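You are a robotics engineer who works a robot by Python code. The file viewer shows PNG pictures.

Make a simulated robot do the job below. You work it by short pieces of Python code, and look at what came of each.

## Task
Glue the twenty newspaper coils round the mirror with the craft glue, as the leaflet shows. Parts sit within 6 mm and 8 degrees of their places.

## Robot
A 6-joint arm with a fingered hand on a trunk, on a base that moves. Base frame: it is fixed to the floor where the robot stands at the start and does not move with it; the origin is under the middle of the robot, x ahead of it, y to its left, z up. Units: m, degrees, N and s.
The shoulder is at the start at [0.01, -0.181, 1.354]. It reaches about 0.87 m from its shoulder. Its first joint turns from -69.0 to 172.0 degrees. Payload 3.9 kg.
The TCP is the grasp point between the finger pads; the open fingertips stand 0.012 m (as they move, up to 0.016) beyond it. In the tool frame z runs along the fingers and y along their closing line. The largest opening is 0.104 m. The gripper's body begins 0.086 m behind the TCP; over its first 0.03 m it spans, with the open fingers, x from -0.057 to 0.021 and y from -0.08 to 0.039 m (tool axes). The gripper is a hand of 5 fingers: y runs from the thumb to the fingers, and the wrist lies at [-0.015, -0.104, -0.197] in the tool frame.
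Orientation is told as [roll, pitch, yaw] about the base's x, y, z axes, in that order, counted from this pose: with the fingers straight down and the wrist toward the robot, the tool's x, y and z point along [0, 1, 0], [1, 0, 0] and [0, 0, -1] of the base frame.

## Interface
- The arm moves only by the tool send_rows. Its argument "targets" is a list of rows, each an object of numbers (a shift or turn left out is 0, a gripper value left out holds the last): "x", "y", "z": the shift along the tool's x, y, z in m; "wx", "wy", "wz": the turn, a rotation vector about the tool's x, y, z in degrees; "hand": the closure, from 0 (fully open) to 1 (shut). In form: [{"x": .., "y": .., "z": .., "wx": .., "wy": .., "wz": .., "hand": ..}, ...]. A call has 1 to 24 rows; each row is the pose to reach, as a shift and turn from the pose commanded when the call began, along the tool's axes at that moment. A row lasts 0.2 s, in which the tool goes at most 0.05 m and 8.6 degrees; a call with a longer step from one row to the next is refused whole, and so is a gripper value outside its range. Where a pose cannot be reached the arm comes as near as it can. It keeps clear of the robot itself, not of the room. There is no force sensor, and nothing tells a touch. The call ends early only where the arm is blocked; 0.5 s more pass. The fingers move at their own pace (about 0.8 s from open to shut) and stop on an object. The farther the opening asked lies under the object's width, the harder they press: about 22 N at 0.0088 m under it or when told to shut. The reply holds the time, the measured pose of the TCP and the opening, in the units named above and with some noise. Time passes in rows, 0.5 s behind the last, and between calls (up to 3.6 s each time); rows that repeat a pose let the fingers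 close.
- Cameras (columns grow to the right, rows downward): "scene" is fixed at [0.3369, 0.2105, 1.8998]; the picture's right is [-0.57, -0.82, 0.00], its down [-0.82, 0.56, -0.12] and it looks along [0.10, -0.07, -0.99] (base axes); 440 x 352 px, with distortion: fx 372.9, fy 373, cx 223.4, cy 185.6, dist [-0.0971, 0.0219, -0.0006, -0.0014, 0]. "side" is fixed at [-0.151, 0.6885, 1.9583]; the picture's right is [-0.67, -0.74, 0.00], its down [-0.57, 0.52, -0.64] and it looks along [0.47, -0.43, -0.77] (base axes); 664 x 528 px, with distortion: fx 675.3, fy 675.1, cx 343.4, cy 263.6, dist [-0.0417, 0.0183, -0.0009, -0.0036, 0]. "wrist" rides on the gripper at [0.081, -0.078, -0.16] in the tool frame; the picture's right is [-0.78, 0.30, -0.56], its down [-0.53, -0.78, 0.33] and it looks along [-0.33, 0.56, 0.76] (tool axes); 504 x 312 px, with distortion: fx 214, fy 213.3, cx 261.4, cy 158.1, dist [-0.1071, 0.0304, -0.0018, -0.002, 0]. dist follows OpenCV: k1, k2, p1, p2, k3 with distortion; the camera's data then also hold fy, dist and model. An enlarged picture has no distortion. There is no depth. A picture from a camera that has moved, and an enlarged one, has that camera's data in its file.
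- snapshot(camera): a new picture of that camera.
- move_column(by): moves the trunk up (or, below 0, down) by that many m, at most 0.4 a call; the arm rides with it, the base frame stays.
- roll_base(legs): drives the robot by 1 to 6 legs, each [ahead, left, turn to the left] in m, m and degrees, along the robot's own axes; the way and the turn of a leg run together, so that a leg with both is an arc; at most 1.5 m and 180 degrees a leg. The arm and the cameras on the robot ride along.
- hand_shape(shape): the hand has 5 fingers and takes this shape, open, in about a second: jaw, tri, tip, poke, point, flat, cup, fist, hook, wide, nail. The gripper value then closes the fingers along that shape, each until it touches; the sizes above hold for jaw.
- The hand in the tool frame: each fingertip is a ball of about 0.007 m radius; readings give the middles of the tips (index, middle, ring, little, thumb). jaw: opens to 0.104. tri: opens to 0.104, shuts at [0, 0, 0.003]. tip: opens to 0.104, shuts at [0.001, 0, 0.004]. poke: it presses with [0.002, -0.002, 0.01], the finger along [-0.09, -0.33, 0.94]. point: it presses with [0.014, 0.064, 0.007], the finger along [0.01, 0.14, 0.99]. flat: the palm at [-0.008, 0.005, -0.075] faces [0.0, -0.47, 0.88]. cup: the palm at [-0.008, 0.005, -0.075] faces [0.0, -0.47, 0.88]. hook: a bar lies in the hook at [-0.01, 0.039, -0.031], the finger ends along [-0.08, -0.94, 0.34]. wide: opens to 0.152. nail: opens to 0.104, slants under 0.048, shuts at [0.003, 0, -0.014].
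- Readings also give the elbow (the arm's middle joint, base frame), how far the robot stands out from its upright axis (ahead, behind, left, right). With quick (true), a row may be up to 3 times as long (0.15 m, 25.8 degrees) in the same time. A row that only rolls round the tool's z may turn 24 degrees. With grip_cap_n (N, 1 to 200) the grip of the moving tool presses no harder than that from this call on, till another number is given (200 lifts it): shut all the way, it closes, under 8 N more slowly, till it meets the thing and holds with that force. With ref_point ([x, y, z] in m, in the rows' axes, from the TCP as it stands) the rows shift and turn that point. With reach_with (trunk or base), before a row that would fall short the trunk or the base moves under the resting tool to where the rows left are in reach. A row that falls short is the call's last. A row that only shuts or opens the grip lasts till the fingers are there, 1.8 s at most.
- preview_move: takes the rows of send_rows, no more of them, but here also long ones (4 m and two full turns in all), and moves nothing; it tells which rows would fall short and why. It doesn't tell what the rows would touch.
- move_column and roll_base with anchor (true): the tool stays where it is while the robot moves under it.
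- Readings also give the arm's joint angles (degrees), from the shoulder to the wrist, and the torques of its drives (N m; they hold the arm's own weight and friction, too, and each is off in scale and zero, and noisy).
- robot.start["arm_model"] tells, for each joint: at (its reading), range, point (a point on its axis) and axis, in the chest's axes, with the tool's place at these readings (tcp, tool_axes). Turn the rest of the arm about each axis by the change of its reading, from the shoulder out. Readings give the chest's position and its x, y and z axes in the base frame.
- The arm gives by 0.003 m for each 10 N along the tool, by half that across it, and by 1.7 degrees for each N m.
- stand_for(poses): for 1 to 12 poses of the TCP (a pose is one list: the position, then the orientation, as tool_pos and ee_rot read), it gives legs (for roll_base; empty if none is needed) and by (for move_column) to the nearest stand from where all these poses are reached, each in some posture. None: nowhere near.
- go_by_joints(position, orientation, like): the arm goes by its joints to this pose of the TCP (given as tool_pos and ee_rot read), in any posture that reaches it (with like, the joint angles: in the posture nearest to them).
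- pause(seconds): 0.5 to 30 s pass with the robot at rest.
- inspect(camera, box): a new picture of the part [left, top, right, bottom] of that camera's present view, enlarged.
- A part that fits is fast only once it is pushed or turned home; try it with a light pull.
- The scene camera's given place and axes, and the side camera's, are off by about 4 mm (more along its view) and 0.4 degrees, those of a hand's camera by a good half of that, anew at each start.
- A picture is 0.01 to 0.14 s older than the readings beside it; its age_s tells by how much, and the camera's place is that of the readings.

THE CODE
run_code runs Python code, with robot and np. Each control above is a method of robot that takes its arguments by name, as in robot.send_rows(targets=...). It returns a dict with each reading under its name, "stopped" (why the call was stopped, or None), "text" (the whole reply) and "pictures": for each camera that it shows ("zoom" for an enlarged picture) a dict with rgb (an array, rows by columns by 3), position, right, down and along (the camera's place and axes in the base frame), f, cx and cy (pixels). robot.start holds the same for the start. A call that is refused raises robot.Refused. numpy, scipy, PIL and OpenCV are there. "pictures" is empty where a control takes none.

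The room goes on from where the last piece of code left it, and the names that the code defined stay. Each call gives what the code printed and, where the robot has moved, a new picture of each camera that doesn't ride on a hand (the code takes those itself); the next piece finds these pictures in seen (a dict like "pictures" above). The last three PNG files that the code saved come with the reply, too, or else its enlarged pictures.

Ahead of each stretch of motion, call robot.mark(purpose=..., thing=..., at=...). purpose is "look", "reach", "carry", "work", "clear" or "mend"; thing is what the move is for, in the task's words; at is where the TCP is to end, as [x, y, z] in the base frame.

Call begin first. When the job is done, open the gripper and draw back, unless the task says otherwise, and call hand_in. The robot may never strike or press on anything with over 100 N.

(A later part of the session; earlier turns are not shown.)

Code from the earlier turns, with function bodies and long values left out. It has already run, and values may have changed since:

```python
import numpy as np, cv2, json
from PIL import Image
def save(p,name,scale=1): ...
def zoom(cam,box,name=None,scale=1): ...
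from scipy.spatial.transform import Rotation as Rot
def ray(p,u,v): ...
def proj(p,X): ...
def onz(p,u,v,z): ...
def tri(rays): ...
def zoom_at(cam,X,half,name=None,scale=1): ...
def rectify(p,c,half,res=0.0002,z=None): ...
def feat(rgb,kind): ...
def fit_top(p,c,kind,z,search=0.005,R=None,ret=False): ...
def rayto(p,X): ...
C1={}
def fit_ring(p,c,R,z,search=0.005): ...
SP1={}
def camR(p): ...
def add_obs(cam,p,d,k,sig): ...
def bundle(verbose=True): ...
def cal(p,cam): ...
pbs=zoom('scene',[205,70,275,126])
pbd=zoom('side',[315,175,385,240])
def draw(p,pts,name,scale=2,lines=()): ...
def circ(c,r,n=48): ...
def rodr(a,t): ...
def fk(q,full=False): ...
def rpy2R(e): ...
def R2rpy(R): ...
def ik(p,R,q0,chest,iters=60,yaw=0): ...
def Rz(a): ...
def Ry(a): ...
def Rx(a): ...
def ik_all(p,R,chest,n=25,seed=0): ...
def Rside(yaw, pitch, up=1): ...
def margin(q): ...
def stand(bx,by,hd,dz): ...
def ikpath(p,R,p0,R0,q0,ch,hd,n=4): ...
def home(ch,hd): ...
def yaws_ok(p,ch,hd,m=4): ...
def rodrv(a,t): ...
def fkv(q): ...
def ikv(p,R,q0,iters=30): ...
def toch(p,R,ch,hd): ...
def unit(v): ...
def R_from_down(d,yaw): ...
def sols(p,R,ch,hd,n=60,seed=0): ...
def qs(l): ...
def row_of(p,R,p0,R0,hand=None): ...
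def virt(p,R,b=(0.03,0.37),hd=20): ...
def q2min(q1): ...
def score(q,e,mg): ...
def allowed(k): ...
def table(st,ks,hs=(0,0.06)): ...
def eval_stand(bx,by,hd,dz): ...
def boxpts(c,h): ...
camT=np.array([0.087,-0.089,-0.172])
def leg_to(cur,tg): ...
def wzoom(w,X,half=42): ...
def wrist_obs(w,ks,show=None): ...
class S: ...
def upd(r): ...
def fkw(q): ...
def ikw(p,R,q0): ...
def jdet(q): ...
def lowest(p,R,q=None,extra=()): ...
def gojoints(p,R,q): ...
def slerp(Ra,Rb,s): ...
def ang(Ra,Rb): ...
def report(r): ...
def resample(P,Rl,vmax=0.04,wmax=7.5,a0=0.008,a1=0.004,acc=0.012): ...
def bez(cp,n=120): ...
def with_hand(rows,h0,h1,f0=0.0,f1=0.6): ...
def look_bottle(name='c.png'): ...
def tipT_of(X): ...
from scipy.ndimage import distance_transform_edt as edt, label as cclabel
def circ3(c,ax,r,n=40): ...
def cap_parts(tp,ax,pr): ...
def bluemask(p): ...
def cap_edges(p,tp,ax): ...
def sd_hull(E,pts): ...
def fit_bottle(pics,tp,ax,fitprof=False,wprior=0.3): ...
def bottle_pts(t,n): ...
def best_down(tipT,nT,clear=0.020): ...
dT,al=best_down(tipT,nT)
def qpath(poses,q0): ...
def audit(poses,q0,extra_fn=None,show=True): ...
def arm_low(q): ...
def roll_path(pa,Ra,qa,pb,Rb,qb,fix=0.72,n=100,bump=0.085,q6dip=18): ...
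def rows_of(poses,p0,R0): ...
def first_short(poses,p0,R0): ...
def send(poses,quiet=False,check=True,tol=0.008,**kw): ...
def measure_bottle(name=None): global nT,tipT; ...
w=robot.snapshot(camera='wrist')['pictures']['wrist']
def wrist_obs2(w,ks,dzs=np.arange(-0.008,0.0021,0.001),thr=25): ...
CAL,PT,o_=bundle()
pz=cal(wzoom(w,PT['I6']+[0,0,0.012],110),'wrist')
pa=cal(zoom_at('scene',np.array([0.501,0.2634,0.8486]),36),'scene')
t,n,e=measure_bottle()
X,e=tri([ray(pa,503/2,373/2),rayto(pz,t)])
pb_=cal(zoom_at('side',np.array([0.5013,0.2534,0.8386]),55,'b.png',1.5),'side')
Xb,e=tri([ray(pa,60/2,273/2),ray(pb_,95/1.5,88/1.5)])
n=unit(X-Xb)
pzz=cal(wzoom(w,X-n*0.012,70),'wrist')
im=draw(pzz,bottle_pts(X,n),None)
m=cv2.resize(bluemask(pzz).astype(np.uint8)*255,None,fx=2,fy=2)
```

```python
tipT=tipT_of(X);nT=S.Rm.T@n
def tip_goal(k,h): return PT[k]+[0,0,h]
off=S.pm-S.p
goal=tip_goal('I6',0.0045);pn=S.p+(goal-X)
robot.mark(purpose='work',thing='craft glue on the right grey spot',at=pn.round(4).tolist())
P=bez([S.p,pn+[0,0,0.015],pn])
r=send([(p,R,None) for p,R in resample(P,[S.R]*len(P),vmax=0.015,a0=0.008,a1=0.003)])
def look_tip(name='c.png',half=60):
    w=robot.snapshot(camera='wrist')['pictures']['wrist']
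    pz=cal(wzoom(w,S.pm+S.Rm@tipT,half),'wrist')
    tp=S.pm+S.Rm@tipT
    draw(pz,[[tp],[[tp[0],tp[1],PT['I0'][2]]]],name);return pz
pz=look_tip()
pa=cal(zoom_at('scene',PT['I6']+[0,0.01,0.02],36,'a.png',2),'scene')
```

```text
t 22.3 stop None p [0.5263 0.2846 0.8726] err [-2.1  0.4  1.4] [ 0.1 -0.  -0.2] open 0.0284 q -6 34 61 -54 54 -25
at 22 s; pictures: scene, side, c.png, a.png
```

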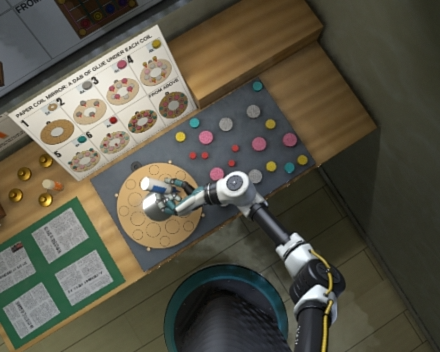

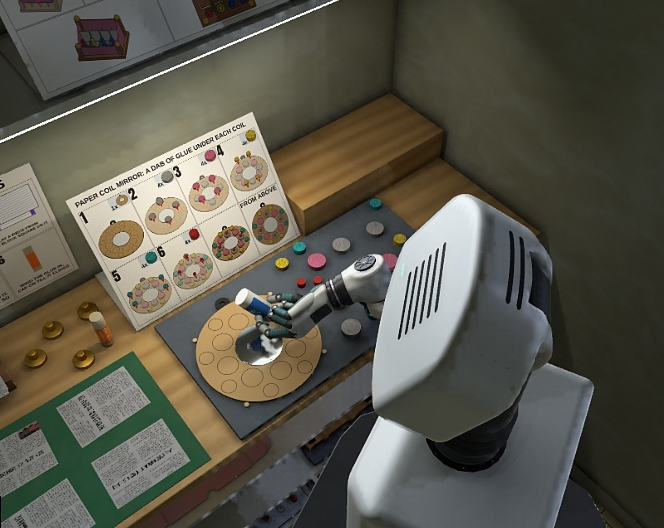

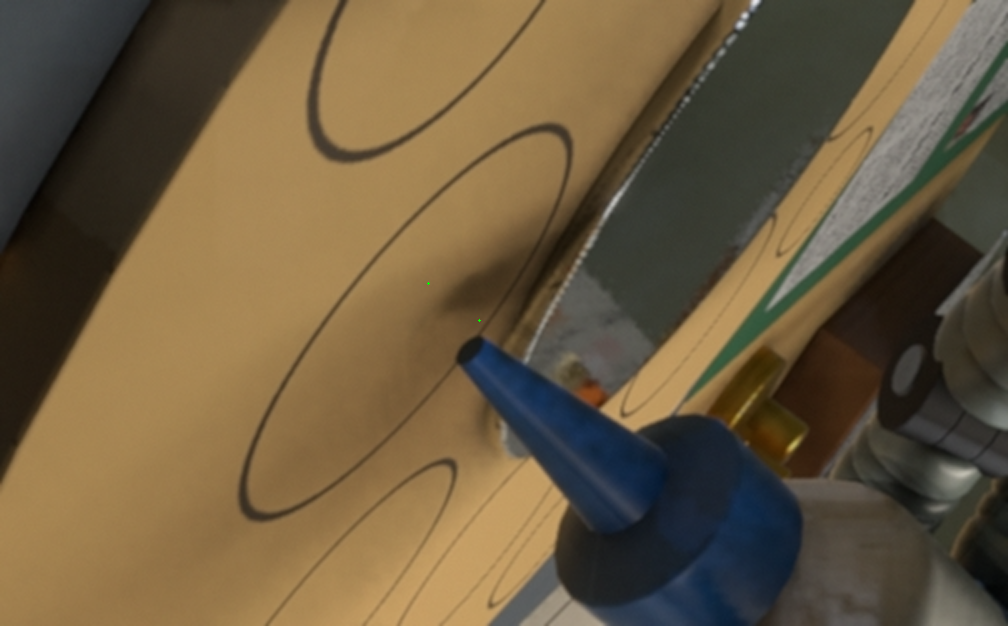

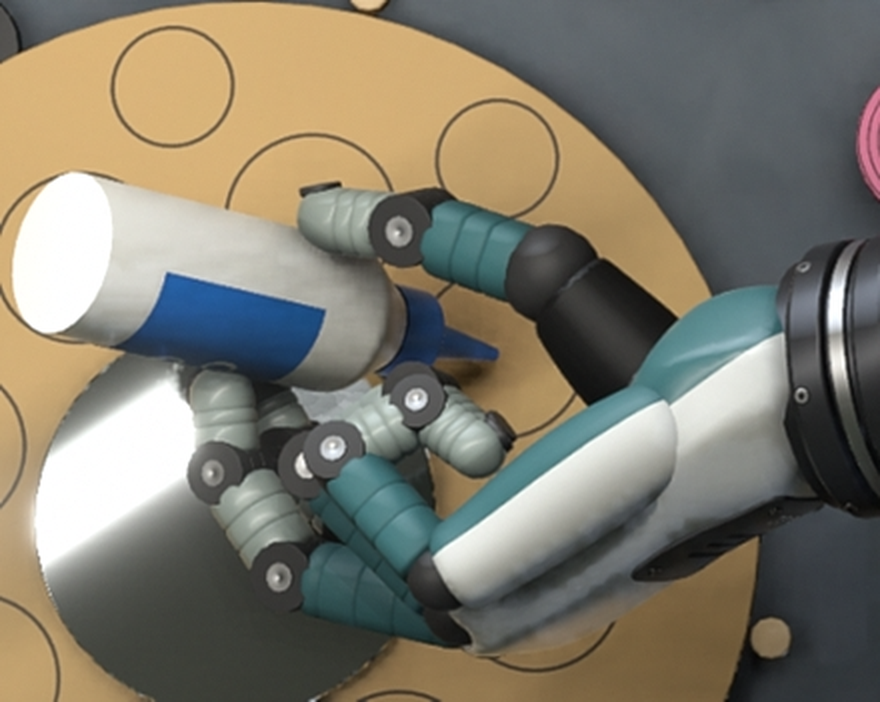

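```python
r=send([(S.p,S.R,1.0)],check=False,grip_cap_n=14);print(r['fingertips'])
pz=look_tip('a.png')
r=send([(S.p,S.R,1.0)],check=False,grip_cap_n=7);print(r['fingertips'])
pz=look_tip('b.png')
pa=cal(zoom_at('scene',PT['I6']+[0,0.01,0.02],36,'c.png',2),'scene')
```

```text
t 23.0 stop None p [0.5261 0.2842 0.8723] err [-2.3  0.   1.1] [ 0.1 -0.  -0.2] open 0.0283 q -6 34 61 -54 54 -25
[[0.0091, 0.0192, 0.0037], [-0.0086, 0.0195, 0.0037], [-0.0256, -0.0046, -0.0651], [-0.0367, -0.0061, -0.0707], [0.0004, -0.025, 0.003]]
t 23.7 stop None p [0.526  0.2843 0.8722] err [-2.4  0.1  1. ] [ 0.1 -0.  -0.3] open 0.0274 q -6 34 61 -54 54 -25
[[0.0091, 0.0192, 0.0037], [-0.0086, 0.0195, 0.0037], [-0.0256, -0.0046, -0.0651], [-0.0367, -0.0061, -0.0707], [0.0004, -0.025, 0.003]]
at 24 s; pictures: scene, side, a.png, b.png, c.png
```

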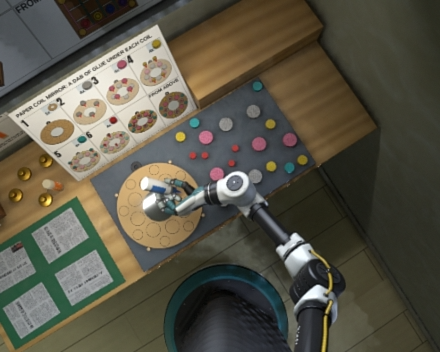

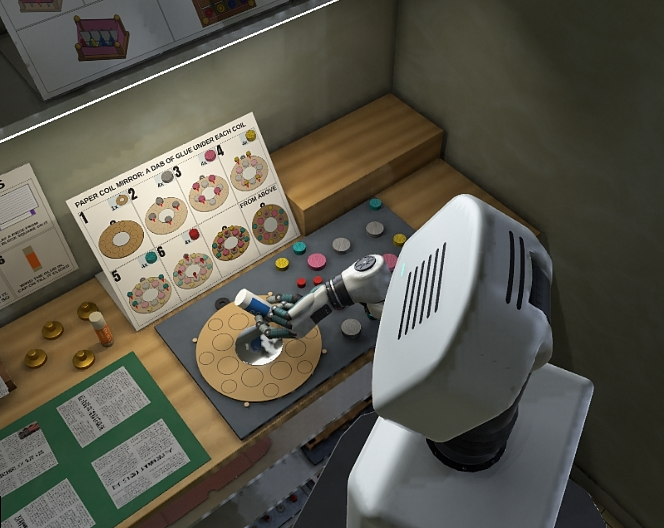

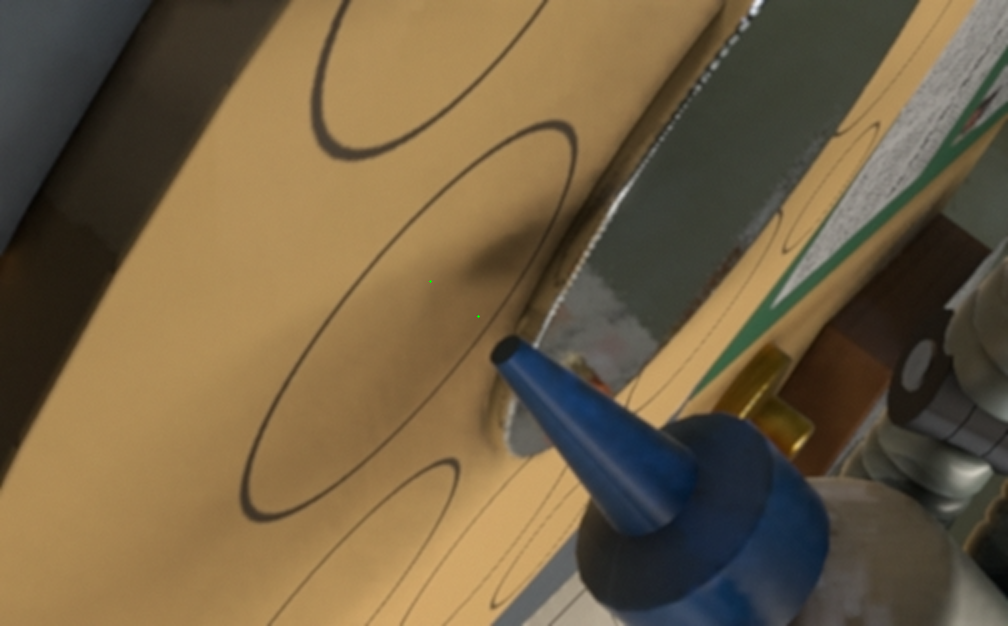

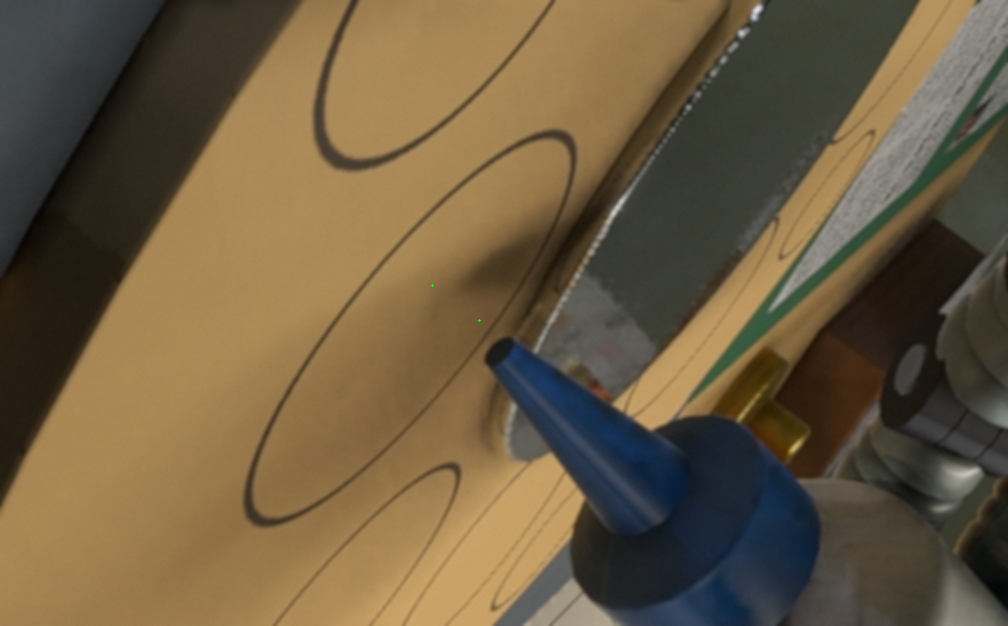

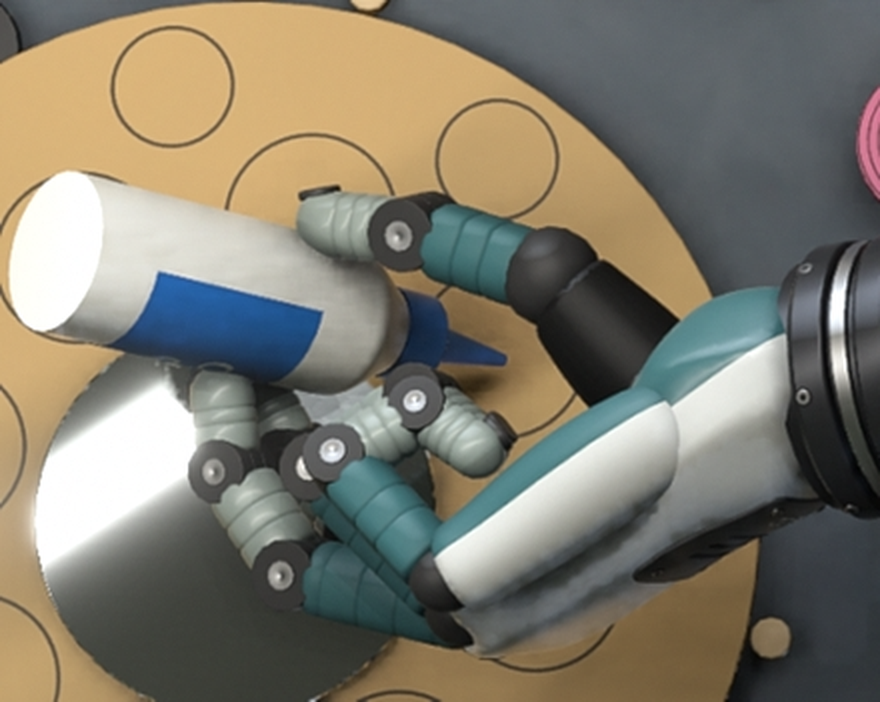

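```python
X,e=tri([ray(pa,506/2,359/2),ray(pz,500/2,351/2)]);print('tri',X.round(4),tipT_of(X).round(4),e)
pb_=cal(zoom_at('side',np.array([0.5013,0.2534,0.8386]),55,'b.png',1.5),'side')
Xb0=X-0.1267*(S.Rm@nT)
print(proj(pb_,Xb0)*1.5)
camW=S.pm+S.Rm@camT;print('cam',camW.round(4),'lowest',lowest(S.pm,S.Rm),arm_low(S.q))
for k in C1:
    d=np.linalg.norm(PT[k][:2]-camW[:2])
    if d<0.07: print(k,round(d,3))
```

```text
tri [0.4999 0.2512 0.8241] [ 0.0588 -0.0054 -0.0244] [np.float64(0.00010536754479359105), np.float64(0.0001053675447935937)]
[[109.78167094 139.86632762]]
cam [0.4051 0.1108 0.8534] lowest (np.float64(0.8354077824760431), np.int64(3), array([0.40514018, 0.11076684, 0.85340778])) 0.8483668003362244
g1 0.052
g2 0.064
t3 0.013
at 24 s; pictures: b.png
```

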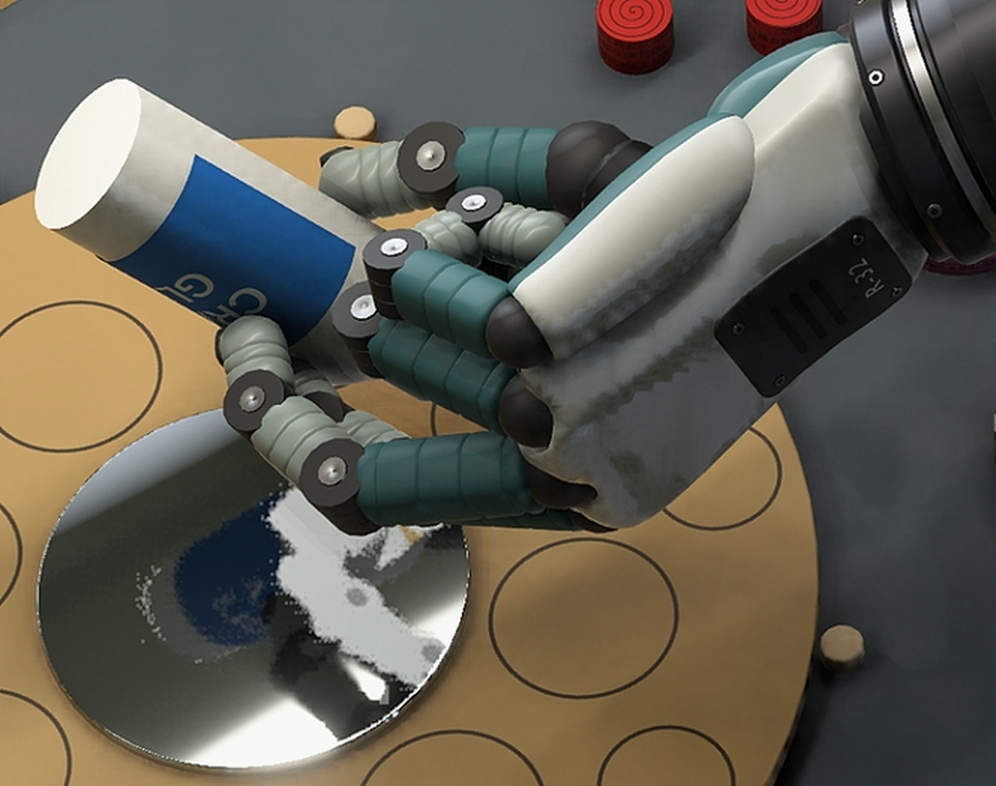

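```python
Xb,e=tri([ray(pa,56/2,252/2),ray(pb_,88/1.5,154/1.5)]);print(np.linalg.norm(X-Xb),S.Rm.T@unit(X-Xb),np.degrees(np.arccos(-unit(X-Xb)[2])))
tipT=tipT_of(X);nT=S.Rm.T@unit(X-Xb)
goal=tip_goal('I6',0.0013);pn=S.p+(goal-X)
p1=S.p+(pn-S.p)*[0.8,0.8,0.55];p2=S.p+(pn-S.p)*[1,1,0.85]
r=send([(p1,S.R,None),(p2,S.R,None),(pn,S.R,None)])
pz=look_tip('b.png',45)
```

```text
0.12579975048073813 [ 0.87654406 -0.05616388 -0.47803361] 46.10316860710286
t 24.6 stop None p [0.5307 0.2838 0.8643] err [-1.1 -1.3  0.4] [ 0.1 -0.  -0.3] open 0.0268 q -5 33 58 -55 55 -26
at 25 s; pictures: scene, side, b.png
```

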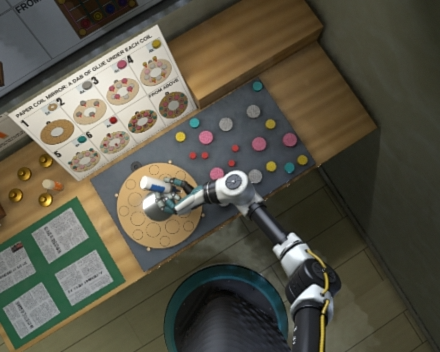

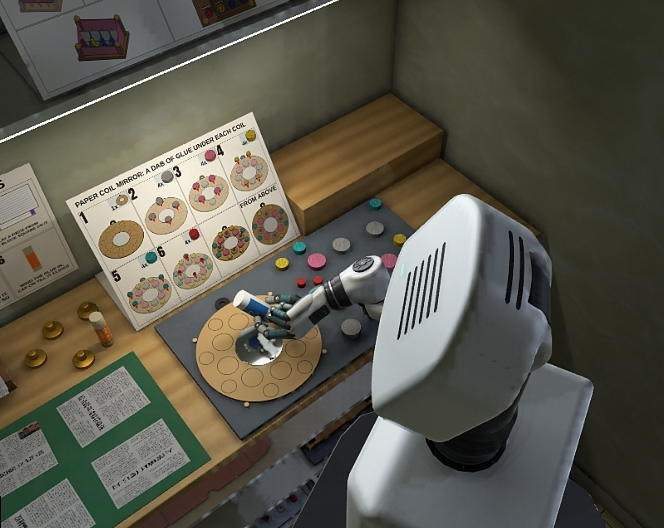

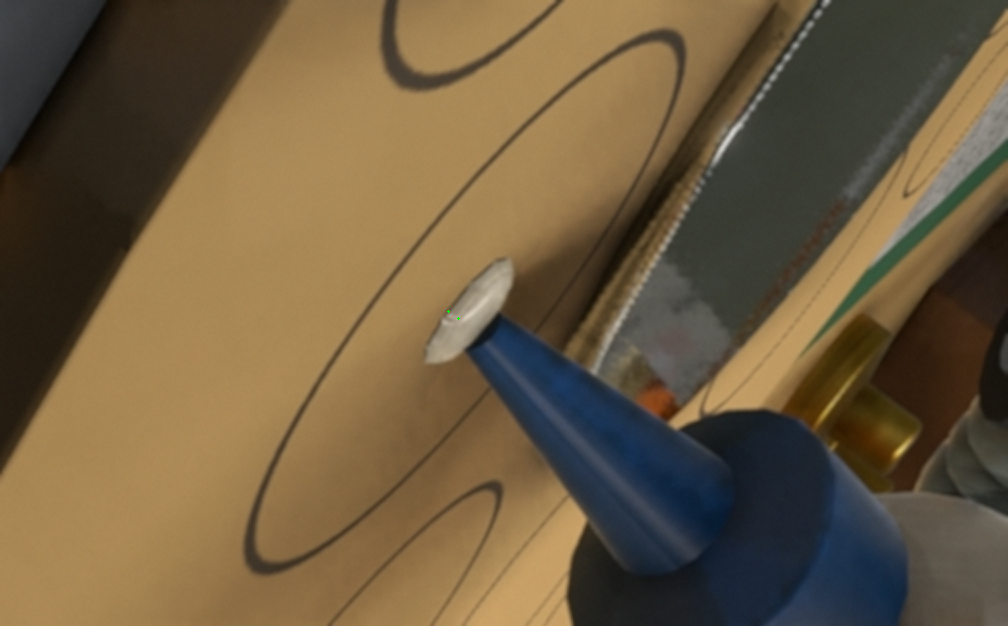

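```python
def detect_tip(p,tp,ax):
    m=bluemask(p);lab,n=cclabel(m);a=proj(p,tp)[0];b=proj(p,tp-ax*0.012)[0];u=unit(a-b);sc=np.linalg.norm(tp-p['position'])/p['f']
    yy,xx=np.nonzero(m);E=np.c_[xx,yy].astype(float)
    if len(E)==0: return None
    big=np.bincount(lab[m])[lab[m]]>40
    near=(np.linalg.norm(E-a,axis=1)*sc<0.016)&big
    if near.sum()<15: return None
    E=E[near];s=E@u;top=s>s.max()-0.0016/sc
    c=E[top].mean(0);return c+u*(s.max()-c@u-0.0007/sc)
def measure_tip(name=None,verbose=True):
    global tipT,nT
    tp=S.pm+S.Rm@tipT;ax=S.Rm@nT
    w=robot.snapshot(camera='wrist')['pictures']['wrist']
    pw_=cal(wzoom(w,tp,50),'wrist');ps_=cal(zoom_at('scene',tp,36),'scene')
    a=detect_tip(pw_,tp,ax);b=detect_tip(ps_,tp,ax)
    X=None
    if a is not None and b is not None:
        X,e=tri([ray(pw_,*a),ray(ps_,*b)])
        if e[0]>0.0012 or np.linalg.norm(X-tp)>0.012: X=None
        else:
            o,d=ray(pw_,*a);X=o+d*((X-o)@d)
    if X is None and a is not None:
        o,d=ray(pw_,*a);X=o+d*((tp-o)@d);e=[-1]
    new=tipT_of(X);piv=np.array([0.0,-0.003,0.004])
    nT=Rot.align_vectors([unit(new-piv)],[unit(tipT-piv)])[0].apply(nT)
    if verbose: print('tip',X.round(4),'tool',new.round(4),'moved',((new-tipT)*1e3).round(1),'tri',round(e[0],4),'tilt %.0f'%np.degrees(np.arccos(-(S.Rm@nT)[2])),'theta %.0f'%np.degrees(np.arctan2(-nT[2],nT[0])))
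    tipT=new
    if name:
        i1=draw(pw_,[[X],[[X[0],X[1],PT['I0'][2]]]],None,1.5);i2=draw(ps_,[[X]],None,1.5*312/352)
        h=min(i1.shape[0],i2.shape[0]);Image.fromarray(np.hstack([i1[:h],i2[:h]])).save(name)
    return X
X=measure_tip('a.png')
def hop(k,yaw,h_end,lift=0.022,d=None):
    d=dT if d is None else d
    Rb=R_from_down(d,yaw);ta=S.p+S.R@tipT;tb=PT[k]+[0,0,h_end]
    top=max(ta[2],tb[2],PT[k][2])+lift
    T=bez([ta,[ta[0],ta[1],top],[tb[0],tb[1],top],tb]);s=np.linspace(0,1,len(T));s=s*s*(3-2*s)
    Rl=[slerp(S.R,Rb,x) for x in s];P=np.array([t-R@tipT for t,R in zip(T,Rl)])
    return resample(P,Rl,vmax=0.03,a0=0.008,a1=0.006)
rows=hop('I0',20,0.010);audit(rows,S.q)
robot.mark(purpose='work',thing='craft glue on the far grey spot',at=rows[-1][0].round(4).tolist())
r=send(rows)
X=measure_tip('b.png')
zoom_at('side',PT['I6'],55,'c.png',1.3);
```

```text
tip [0.5049 0.2513 0.8187] tool [ 0.0562 -0.0056 -0.0246] moved [-2.6 -0.2 -0.2] tri 0.0003 tilt 47 theta 30
[0.537 0.29  0.875] -4 34 59 -55 55 -24 e0.0000 dq 1 low 0.839 det 0.80 q2m 31 
[0.554 0.305 0.884] -2 33 60 -58 53 -21 e0.0000 dq 3 low 0.848 det 0.80 q2m 30 
[0.576 0.324 0.887] 3 30 57 -62 52 -19 e0.0000 dq 4 low 0.850 det 0.81 q2m 31 
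[0.594 0.34  0.884] 7 28 54 -65 51 -19 e0.0000 dq 3 low 0.848 det 0.81 q2m 33 
[0.605 0.35  0.879] 10 26 50 -66 51 -20 e0.0000 dq 3 low 0.842 det 0.81 q2m 33 
[0.609 0.353 0.871] 11 25 47 -66 51 -22 e0.0000 dq 2 low 0.835 det 0.80 q2m 32 
t 26.4 stop None p [0.6071 0.3536 0.8711] err [-1.6  0.4  0.1] [ 0.1 -0.1  0.1] open 0.0268 q 11 25 48 -67 50 -21
tip [0.5798 0.3231 0.8252] tool [ 0.0564 -0.0061 -0.0236] moved [ 0.2 -0.5  0.9] tri 0.0005 tilt 47 theta 29
at 26 s; pictures: scene, side, a.png, b.png, c.png
```

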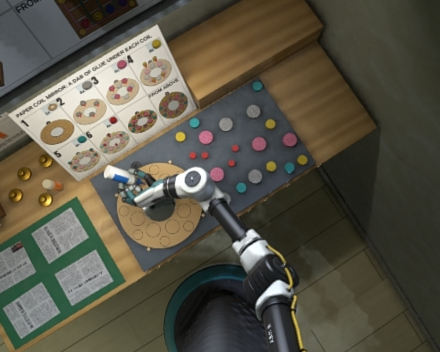

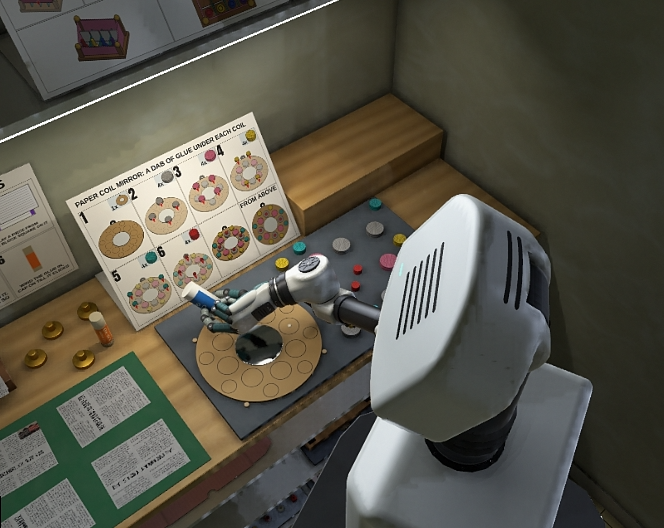

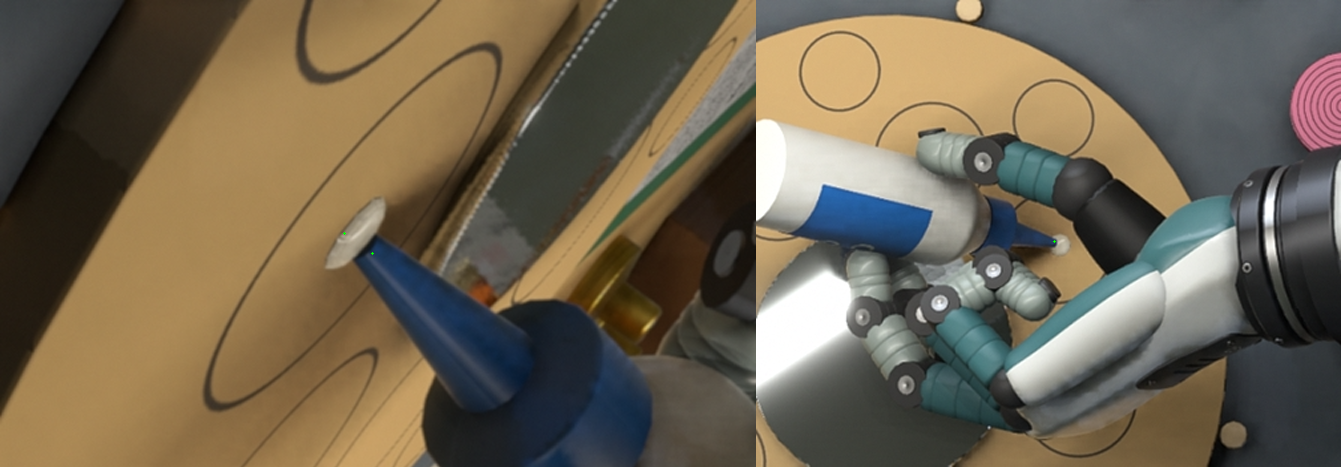

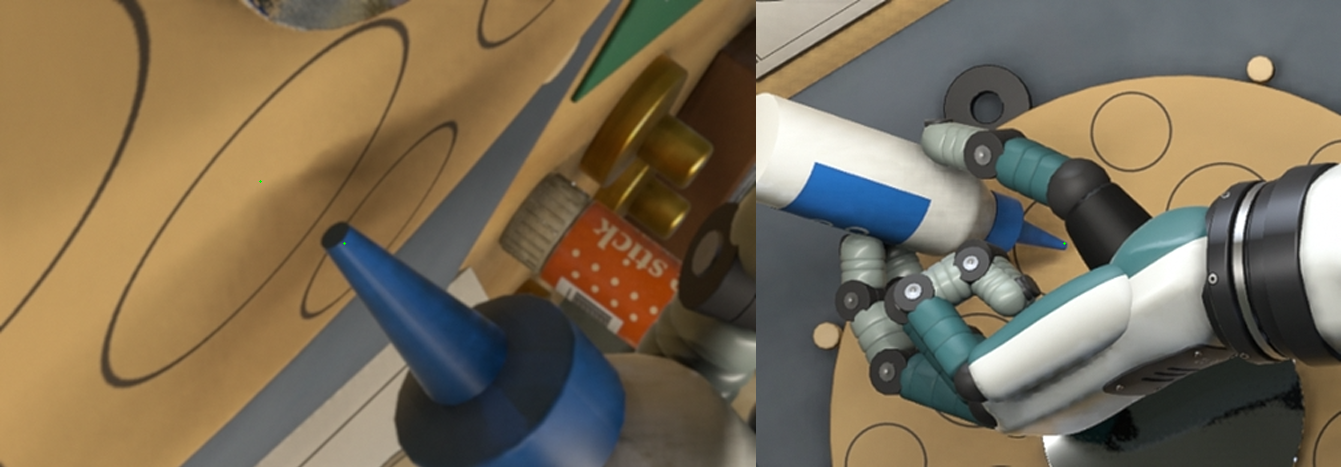

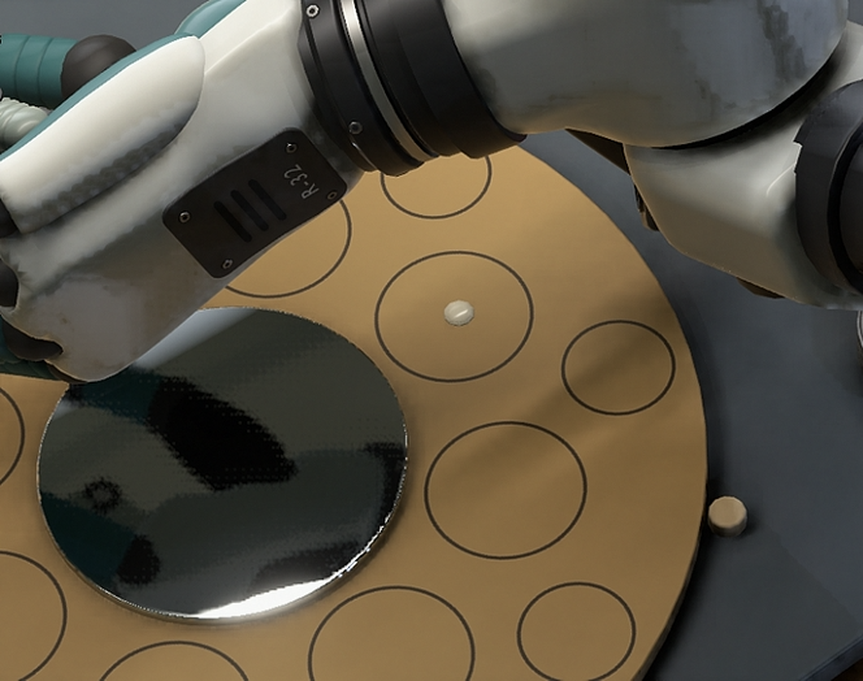

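```python
def dab_seen(k,zsurf):
    tp=S.pm+S.Rm@tipT
    w=robot.snapshot(camera='wrist')['pictures']['wrist']
    pz=cal(wzoom(w,tp,45),'wrist');a=np.asarray(pz['rgb']).astype(float)
    c=proj(pz,[tp[0],tp[1],zsurf+0.0005])[0];sc=np.linalg.norm(tp-pz['position'])/pz['f']
    yy,xx=np.mgrid[:a.shape[0],:a.shape[1]];near=np.hypot(xx-c[0],yy-c[1])*sc<0.005
    white=(a[...,2]>0.72*a[...,0])&(a[...,2]<1.08*a[...,0])&(a[...,0]>95)
    area=(near&white).sum()*(sc*1e3)**2
    return area,pz
HD=0.003
def down_to(k,h,X):
    pn=S.p+(PT[k]+[0,0,h]-X)
    d=pn-S.p
    return send([(S.p+d*[0.8,0.8,0.55],S.R,None),(S.p+d*[1,1,0.85],S.R,None),(pn,S.R,None)])
def hop_dab(k,yaw,h=None,lift=0.024,d=None,zs=None):
    h=HD if h is None else h
    d=dT if d is None else d
    off=S.pm-S.p
    Rb=R_from_down(d,yaw);ta=S.p+S.R@tipT;tb=PT[k]+[0,0,h]-off*[0.5,0.5,0.5]
    top=max(ta[2],tb[2])+lift
    T=bez([ta,[ta[0],ta[1],top],[tb[0],tb[1],top],[tb[0],tb[1],top-0.008],tb]);s=np.clip(np.linspace(0,1.25,len(T)),0,1);s=s*s*(3-2*s)
    Rl=[slerp(S.R,Rb,x) for x in s];P=np.array([t-R@tipT for t,R in zip(T,Rl)])
    return resample(P,Rl,vmax=0.03,a0=0.008,a1=0.0015,acc=0.010)
ims=[]
r=down_to('I0',HD,X);a,pz=dab_seen('I0',PT['I0'][2]);print('dab area',round(a,1));ims.append(pz['rgb']);DABT={'I6':24.6,'I0':r['time_s']}
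for k,y in (('I2',25),('I4',25)):
    if a<5: break
    rows=hop_dab(k,y);print([round(float((p+R@tipT)[2]-PT[k][2])*1e3,1) for p,R in rows])
    robot.mark(purpose='work',thing='craft glue on the next grey spot',at=rows[-1][0].round(4).tolist())
    r=send(rows);a,pz=dab_seen(k,PT[k][2]);print(k,'dab area',round(a,1));ims.append(pz['rgb']);DABT[k]=r['time_s']
    X=measure_tip()
Image.fromarray(np.hstack(ims).astype(np.uint8)).save('a.png')
```

```text
t 27.4 stop None p [0.6091 0.3535 0.8646] err [-0.2  0.6  0.3] [0.2 0.1 0.2] open 0.0265 q 12 24 46 -66 51 -23
dab area 15.5
[11.7, 18.2, 21.7, 22.0, 19.8, 14.5, 6.7, 2.8]
t 29.3 stop None p [0.5341 0.4333 0.8648] err [-0.3  0.8  0.7] [0.1 0.2 0.1] open 0.0265 q 1 19 64 -76 46 -15
I2 dab area 13.1
tip [0.5062 0.3977 0.8055] tool [ 0.0705 -0.004  -0.0241] moved [14.   2.1 -0.5] tri -1 tilt 42 theta 25
[-0.2, 11.3, 18.7, 20.8, 19.4, 14.2, 6.4, 2.7]
t 32.0 stop None p [0.4596 0.3638 0.8771] err [-0.9 -0.5 -0.4] [ 0.2  0.2 -0. ] open 0.0265 q -17 27 80 -63 43 -18
I4 dab area 0.0
tip [0.4327 0.3311 0.8316] tool [ 0.0564 -0.0053 -0.0255] moved [-14.1  -1.3  -1.4] tri -1 tilt 48 theta 30
at 32 s; pictures: scene, side, a.png
```

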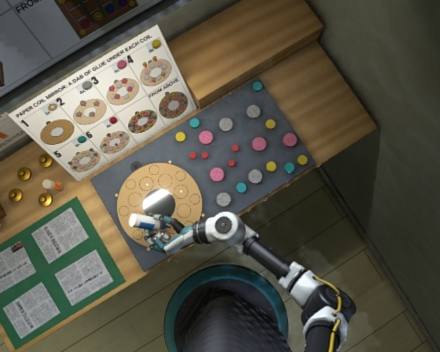

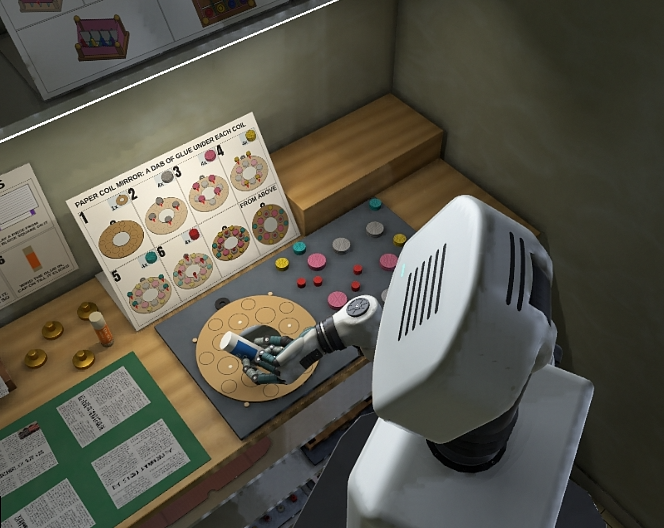

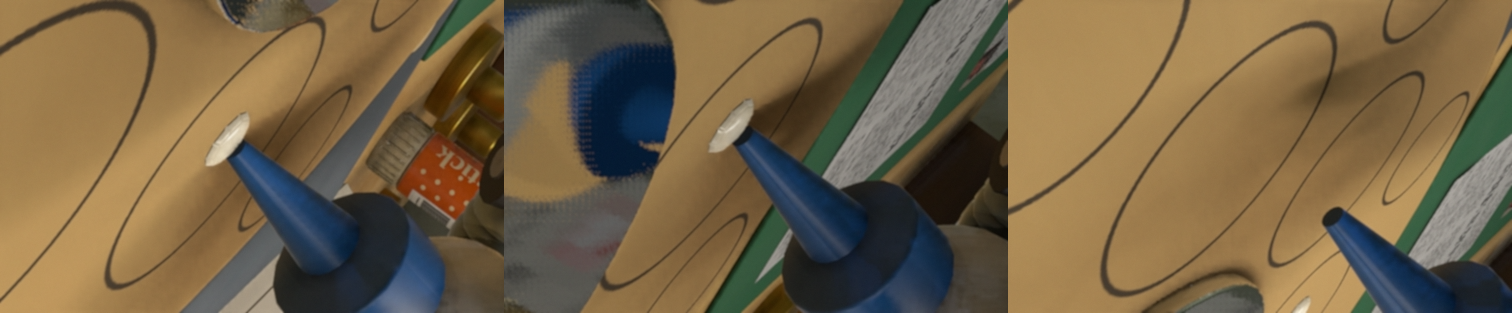

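```python
def detect_tip(p,tp,ax):
    m=bluemask(p);lab,n=cclabel(m);a=proj(p,tp)[0];b=proj(p,tp-ax*0.014)[0];u=unit(a-b);sc=np.linalg.norm(tp-p['position'])/p['f']
    yy,xx=np.nonzero(m);E=np.c_[xx,yy].astype(float)
    if len(E)==0: return None
    L=lab[m];big=np.bincount(L)[L]>40
    if not big.any(): return None
    dist=np.linalg.norm(E-b,axis=1)+1e6*~big;j=dist.argmin()
    if dist[j]*sc>0.008: return None
    E=E[(L==L[j])&(np.linalg.norm(E-a,axis=1)*sc<0.02)]
    if len(E)<15: return None
    s=E@u;top=s>s.max()-0.0016/sc
    c=E[top].mean(0);return c+u*(s.max()-c@u-0.0007/sc)
X=measure_tip()
assert abs(X[2]-0.8316)<0.002
pn=S.p+(PT['I4']+[0,0,HD]-X);d=pn-S.p
r=send([(S.p+d*f,S.R,None) for f in (0.45,0.78,0.94,1)]);a,pz=dab_seen('I4',PT['I4'][2]);print(round(a,1));DABT['I4']=r['time_s']
save(pz,'a.png',1.5)
X=measure_tip()
pa=cal(zoom_at('scene',S.pm,40,'b.png',2),'scene');pb_=cal(zoom_at('side',S.pm,60,'c.png',1.5),'side')
Xb0=X-0.125*(S.Rm@nT);print(proj(pa,Xb0)*2,proj(pb_,Xb0)*1.5)
```

```text
tip [0.4326 0.3313 0.8317] tool [ 0.0563 -0.0051 -0.0256] moved [-0.1  0.2 -0. ] tri 0.0003 tilt 48 theta 31
t 33.1 stop None p [0.4608 0.3629 0.8645] err [0.3 0.9 0.2] [ 0.2 -0.   0. ] open 0.0265 q -16 26 77 -62 44 -21
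16.5
tip [0.4328 0.3289 0.8182] tool [ 0.0577 -0.0056 -0.027 ] moved [ 1.4 -0.5 -1.4] tri 0.0002 tilt 48 theta 31
[[235.27421375 303.32093632]] [[289.18428719 250.60612351]]
at 33 s; pictures: scene, side, a.png, b.png, c.png
```

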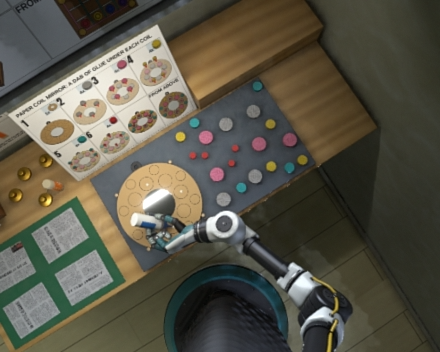

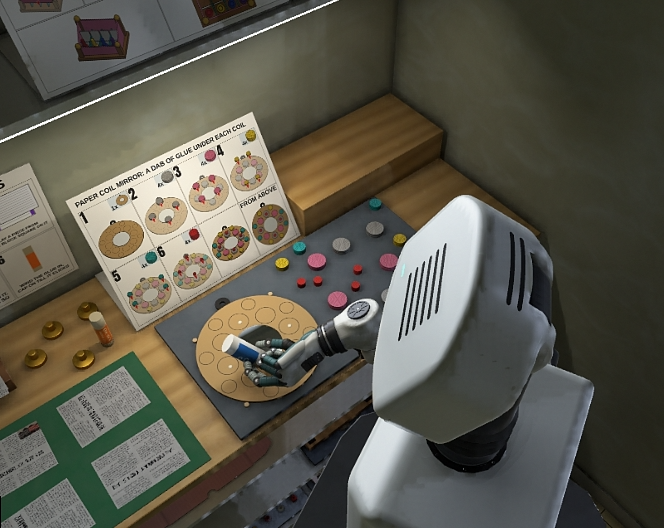

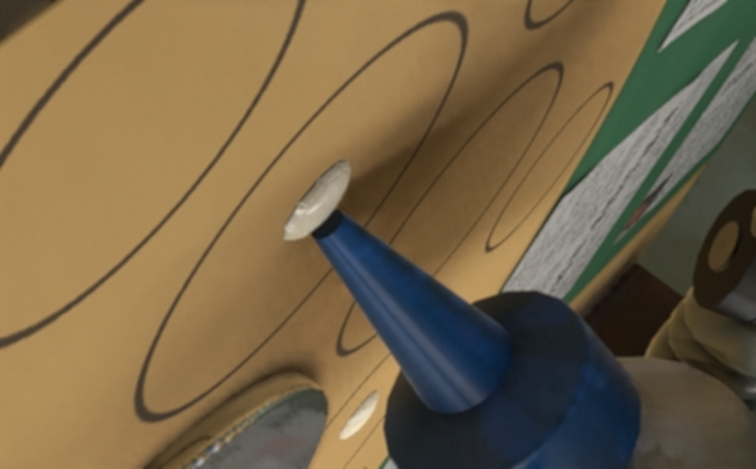

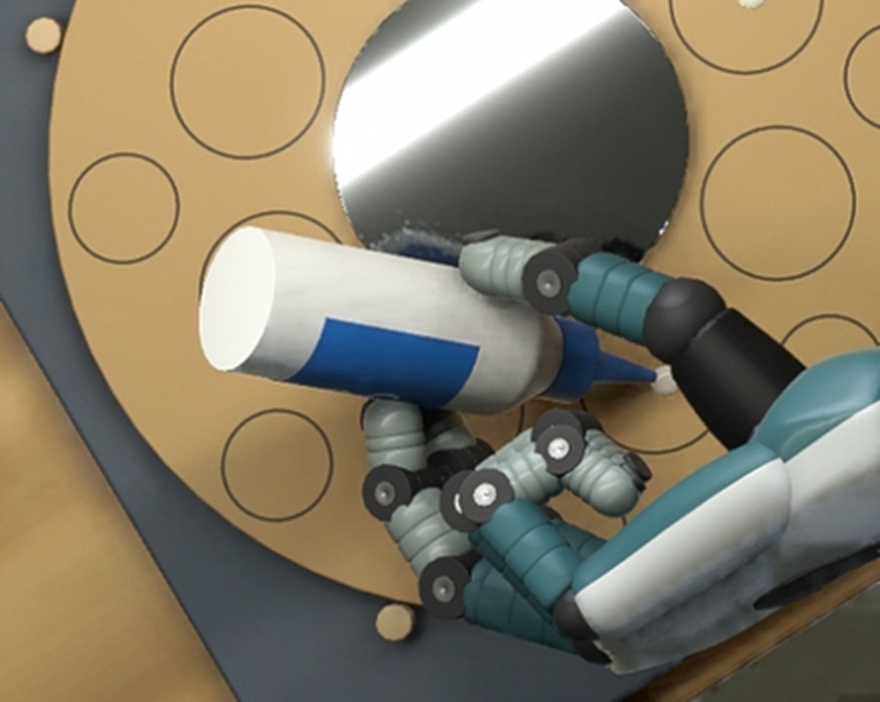

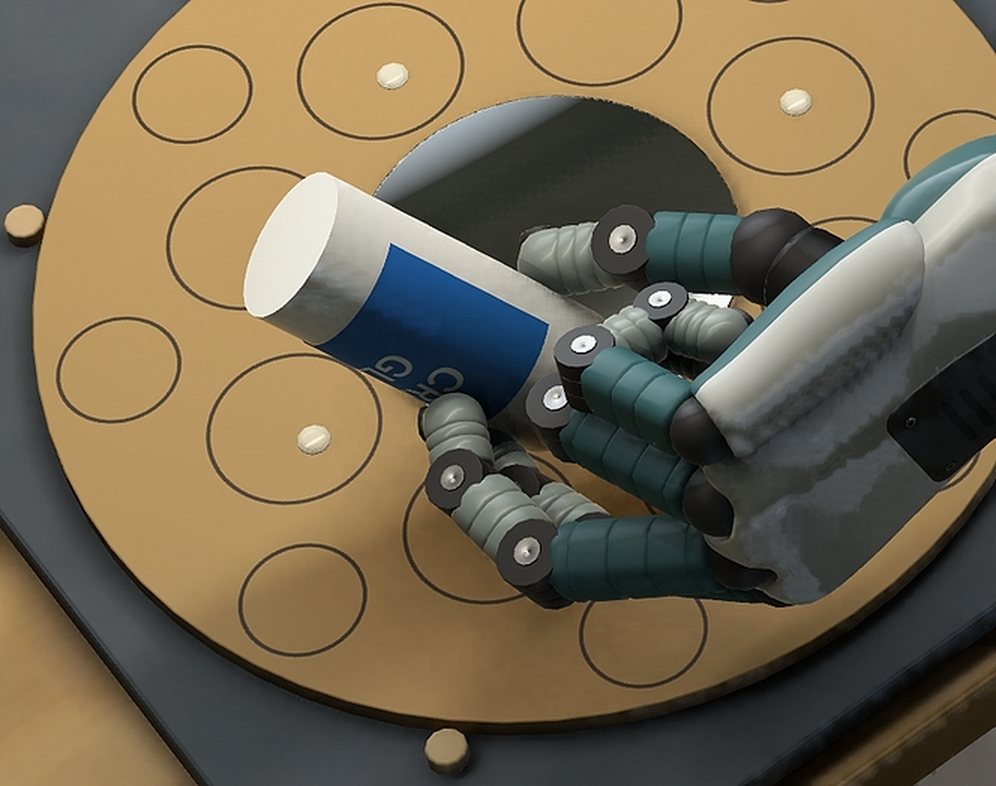

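```python
tipT=np.array([0.0570,-0.0055,-0.0262])
def safe_measure():
    global tipT,nT
    o=(tipT.copy(),nT.copy());X=measure_tip()
    if np.linalg.norm(tipT-o[0])>0.005: print('  rejected');tipT,nT=o;return None
    tipT=(tipT+o[0])/2;return X
def dab_round(items,h=None):
    ims=[]
    for k,y in items:
        rows=hop_dab(k,y,h)
        o=qpath(rows,S.q);lo=min(lowest(*x)[0] for x in rows)
        robot.mark(purpose='work',thing='craft glue on the next spot',at=rows[-1][0].round(4).tolist())
        r=send(rows);a,pz=dab_seen(k,PT[k][2]);print(k,'dab area',round(a,1),'lowest',round(lo,4));ims.append(pz['rgb']);DABT[k]=r['time_s']
        safe_measure()
        if a<5: break
    Image.fromarray(np.hstack(ims).astype(np.uint8)).save('a.png')
dab_round([('I5',25),('I3',25),('I1',22),('I7',22)])
```

```text
t 34.7 stop None p [0.48   0.3092 0.8634] err [ 0.6 -0.  -0.8] [ 0.2 -0.   0. ] open 0.027 q -15 32 71 -54 48 -26
I5 dab area 15.6 lowest 0.8279
tip [0.452  0.2764 0.8195] tool [ 0.055  -0.0051 -0.0272] moved [-2.   0.4 -1. ] tri 0.0007 tilt 50 theta 33
t 36.6 stop None p [0.4843 0.4144 0.8631] err [ 0.4  0.6 -0.6] [ 0.2  0.1 -0. ] open 0.027 q -9 20 74 -72 44 -16
I3 dab area 14.9 lowest 0.8274
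tip [0.4545 0.381  0.8193] tool [ 0.0554 -0.0048 -0.0289] moved [-0.6  0.5 -2.2] tri 0.0002 tilt 52 theta 35
t 39.2 stop None p [0.5917 0.4069 0.8638] err [ 0.6 -0.8  0.7] [ 0.4  0.3 -0. ] open 0.027 q 10 20 51 -72 48 -20
I1 dab area 15.0 lowest 0.8268
tip [0.559  0.3763 0.8184] tool [ 0.0567 -0.0031 -0.029 ] moved [ 1.   1.9 -1.2] tri 0.0003 tilt 52 theta 35
t 41.1 stop None p [0.5873 0.3033 0.8632] err [-0.3 -0.1  0.2] [ 0.5 -0.   0. ] open 0.0264 q 7 30 46 -60 56 -26
I7 dab area 16.2 lowest 0.8267
tip [0.5564 0.2714 0.8186] tool [ 0.056  -0.0052 -0.0283] moved [-0.2 -1.1  0.1] tri 0.0001 tilt 52 theta 35
at 41 s; pictures: scene, side
```

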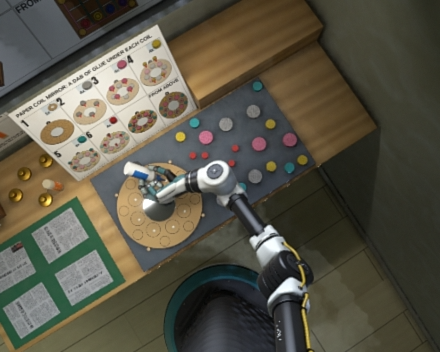

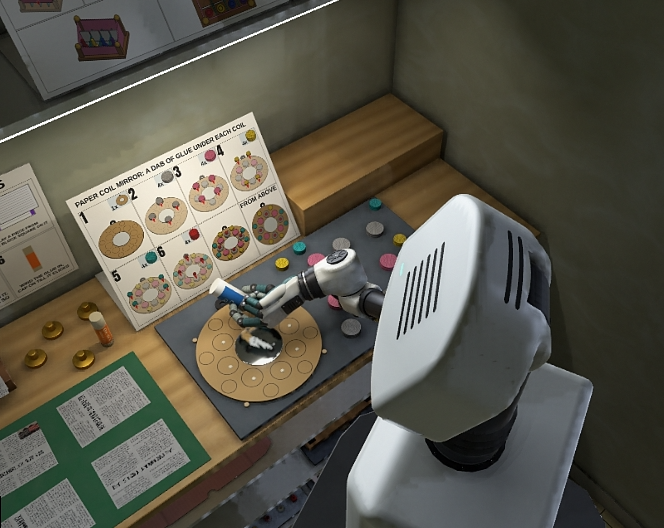

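```python
cs,cd=cal(pbs,'scene'),cal(pbd,'side')
tip0,e=tri([ray(cs,391.5/2,205/2),ray(cd,460/1.4,97/1.4)]);print('original tip',tip0)
Xm,e=tri([ray(cs,665/2,93/2),ray(cd,742/1.4,243/1.4)]);print('mat corner',Xm)
ps2=cal(zoom('scene',[175,0,385,168]),'scene');pd2=cal(zoom('side',[275,80,555,302]),'side')
for n_,a,b in [('shelf FL top',(128,535),(118,523)),('shelf FR top',(762,150),(671,207))]:
    X_,e=tri([ray(ps2,a[0]/2.5,a[1]/2.5),ray(pd2,b[0]/1.7,b[1]/1.7)]);print(n_,X_.round(4))
ZM=0.8095;BOT0=np.array([tip0[0],tip0[1],ZM]);LB=tip0[2]-ZM;print(LB)
def R_upright(nT,yaw): return R_from_down(-np.array(nT),yaw)
PARK=np.array([0.641,-0.048,ZM])
for yaw in (-30,-20,-12,0):
    Ru=R_upright(nT,yaw)
    for h in (0,0.035,0.07):
        p=PARK+[0,0,LB+h]-Ru@tipT;q,e=ikw(p,Ru,[5,40,0,60,140,50,0]);print(yaw,h,p.round(3),qs([q]),round(e,4),round(jdet(q)[0],2))
```

```text
original tip [ 0.63932322 -0.0365626   0.93526029]
mat corner [ 0.6638428  -0.14157665  0.80834222]
shelf FL top [0.6806 0.0622 0.888 ]
shelf FR top [ 0.6642 -0.3705  0.8855]
0.12576029035181702
-30 0 [ 0.632 -0.046  0.873] 29 37 36 148 60 -19 0.0 0.43
-30 0.035 [ 0.632 -0.046  0.908] 23 41 50 155 68 -23 0.0 0.68
-30 0.07 [ 0.632 -0.046  0.943] 20 44 59 160 74 -26 0.0 0.78
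-20 0 [ 0.631 -0.047  0.873] 19 41 47 155 55 -24 0.0 0.58
-20 0.035 [ 0.631 -0.047  0.908] 15 45 57 162 62 -27 0.0 0.7
-20 0.07 [ 0.631 -0.047  0.943] 12 49 65 164 67 -29 0.0187 0.74
-12 0 [ 0.631 -0.049  0.873] 13 44 51 160 49 -27 0.0 0.56
-12 0.035 [ 0.631 -0.049  0.908] 9 49 60 164 54 -29 0.015 0.64
-12 0.07 [ 0.631 -0.049  0.943] 6 53 68 164 60 -30 0.0501 0.66
0 0 [ 0.632 -0.05   0.873] 7 48 53 164 36 -32 0.0121 0.43
0 0.035 [ 0.632 -0.05   0.908] 3 53 62 164 42 -33 0.0523 0.49
0 0.07 [ 0.632 -0.05   0.943] -1 59 69 164 47 -32 0.0883 0.51
at 41 s; pictures: 286_zoom.png, 287_zoom.png
```

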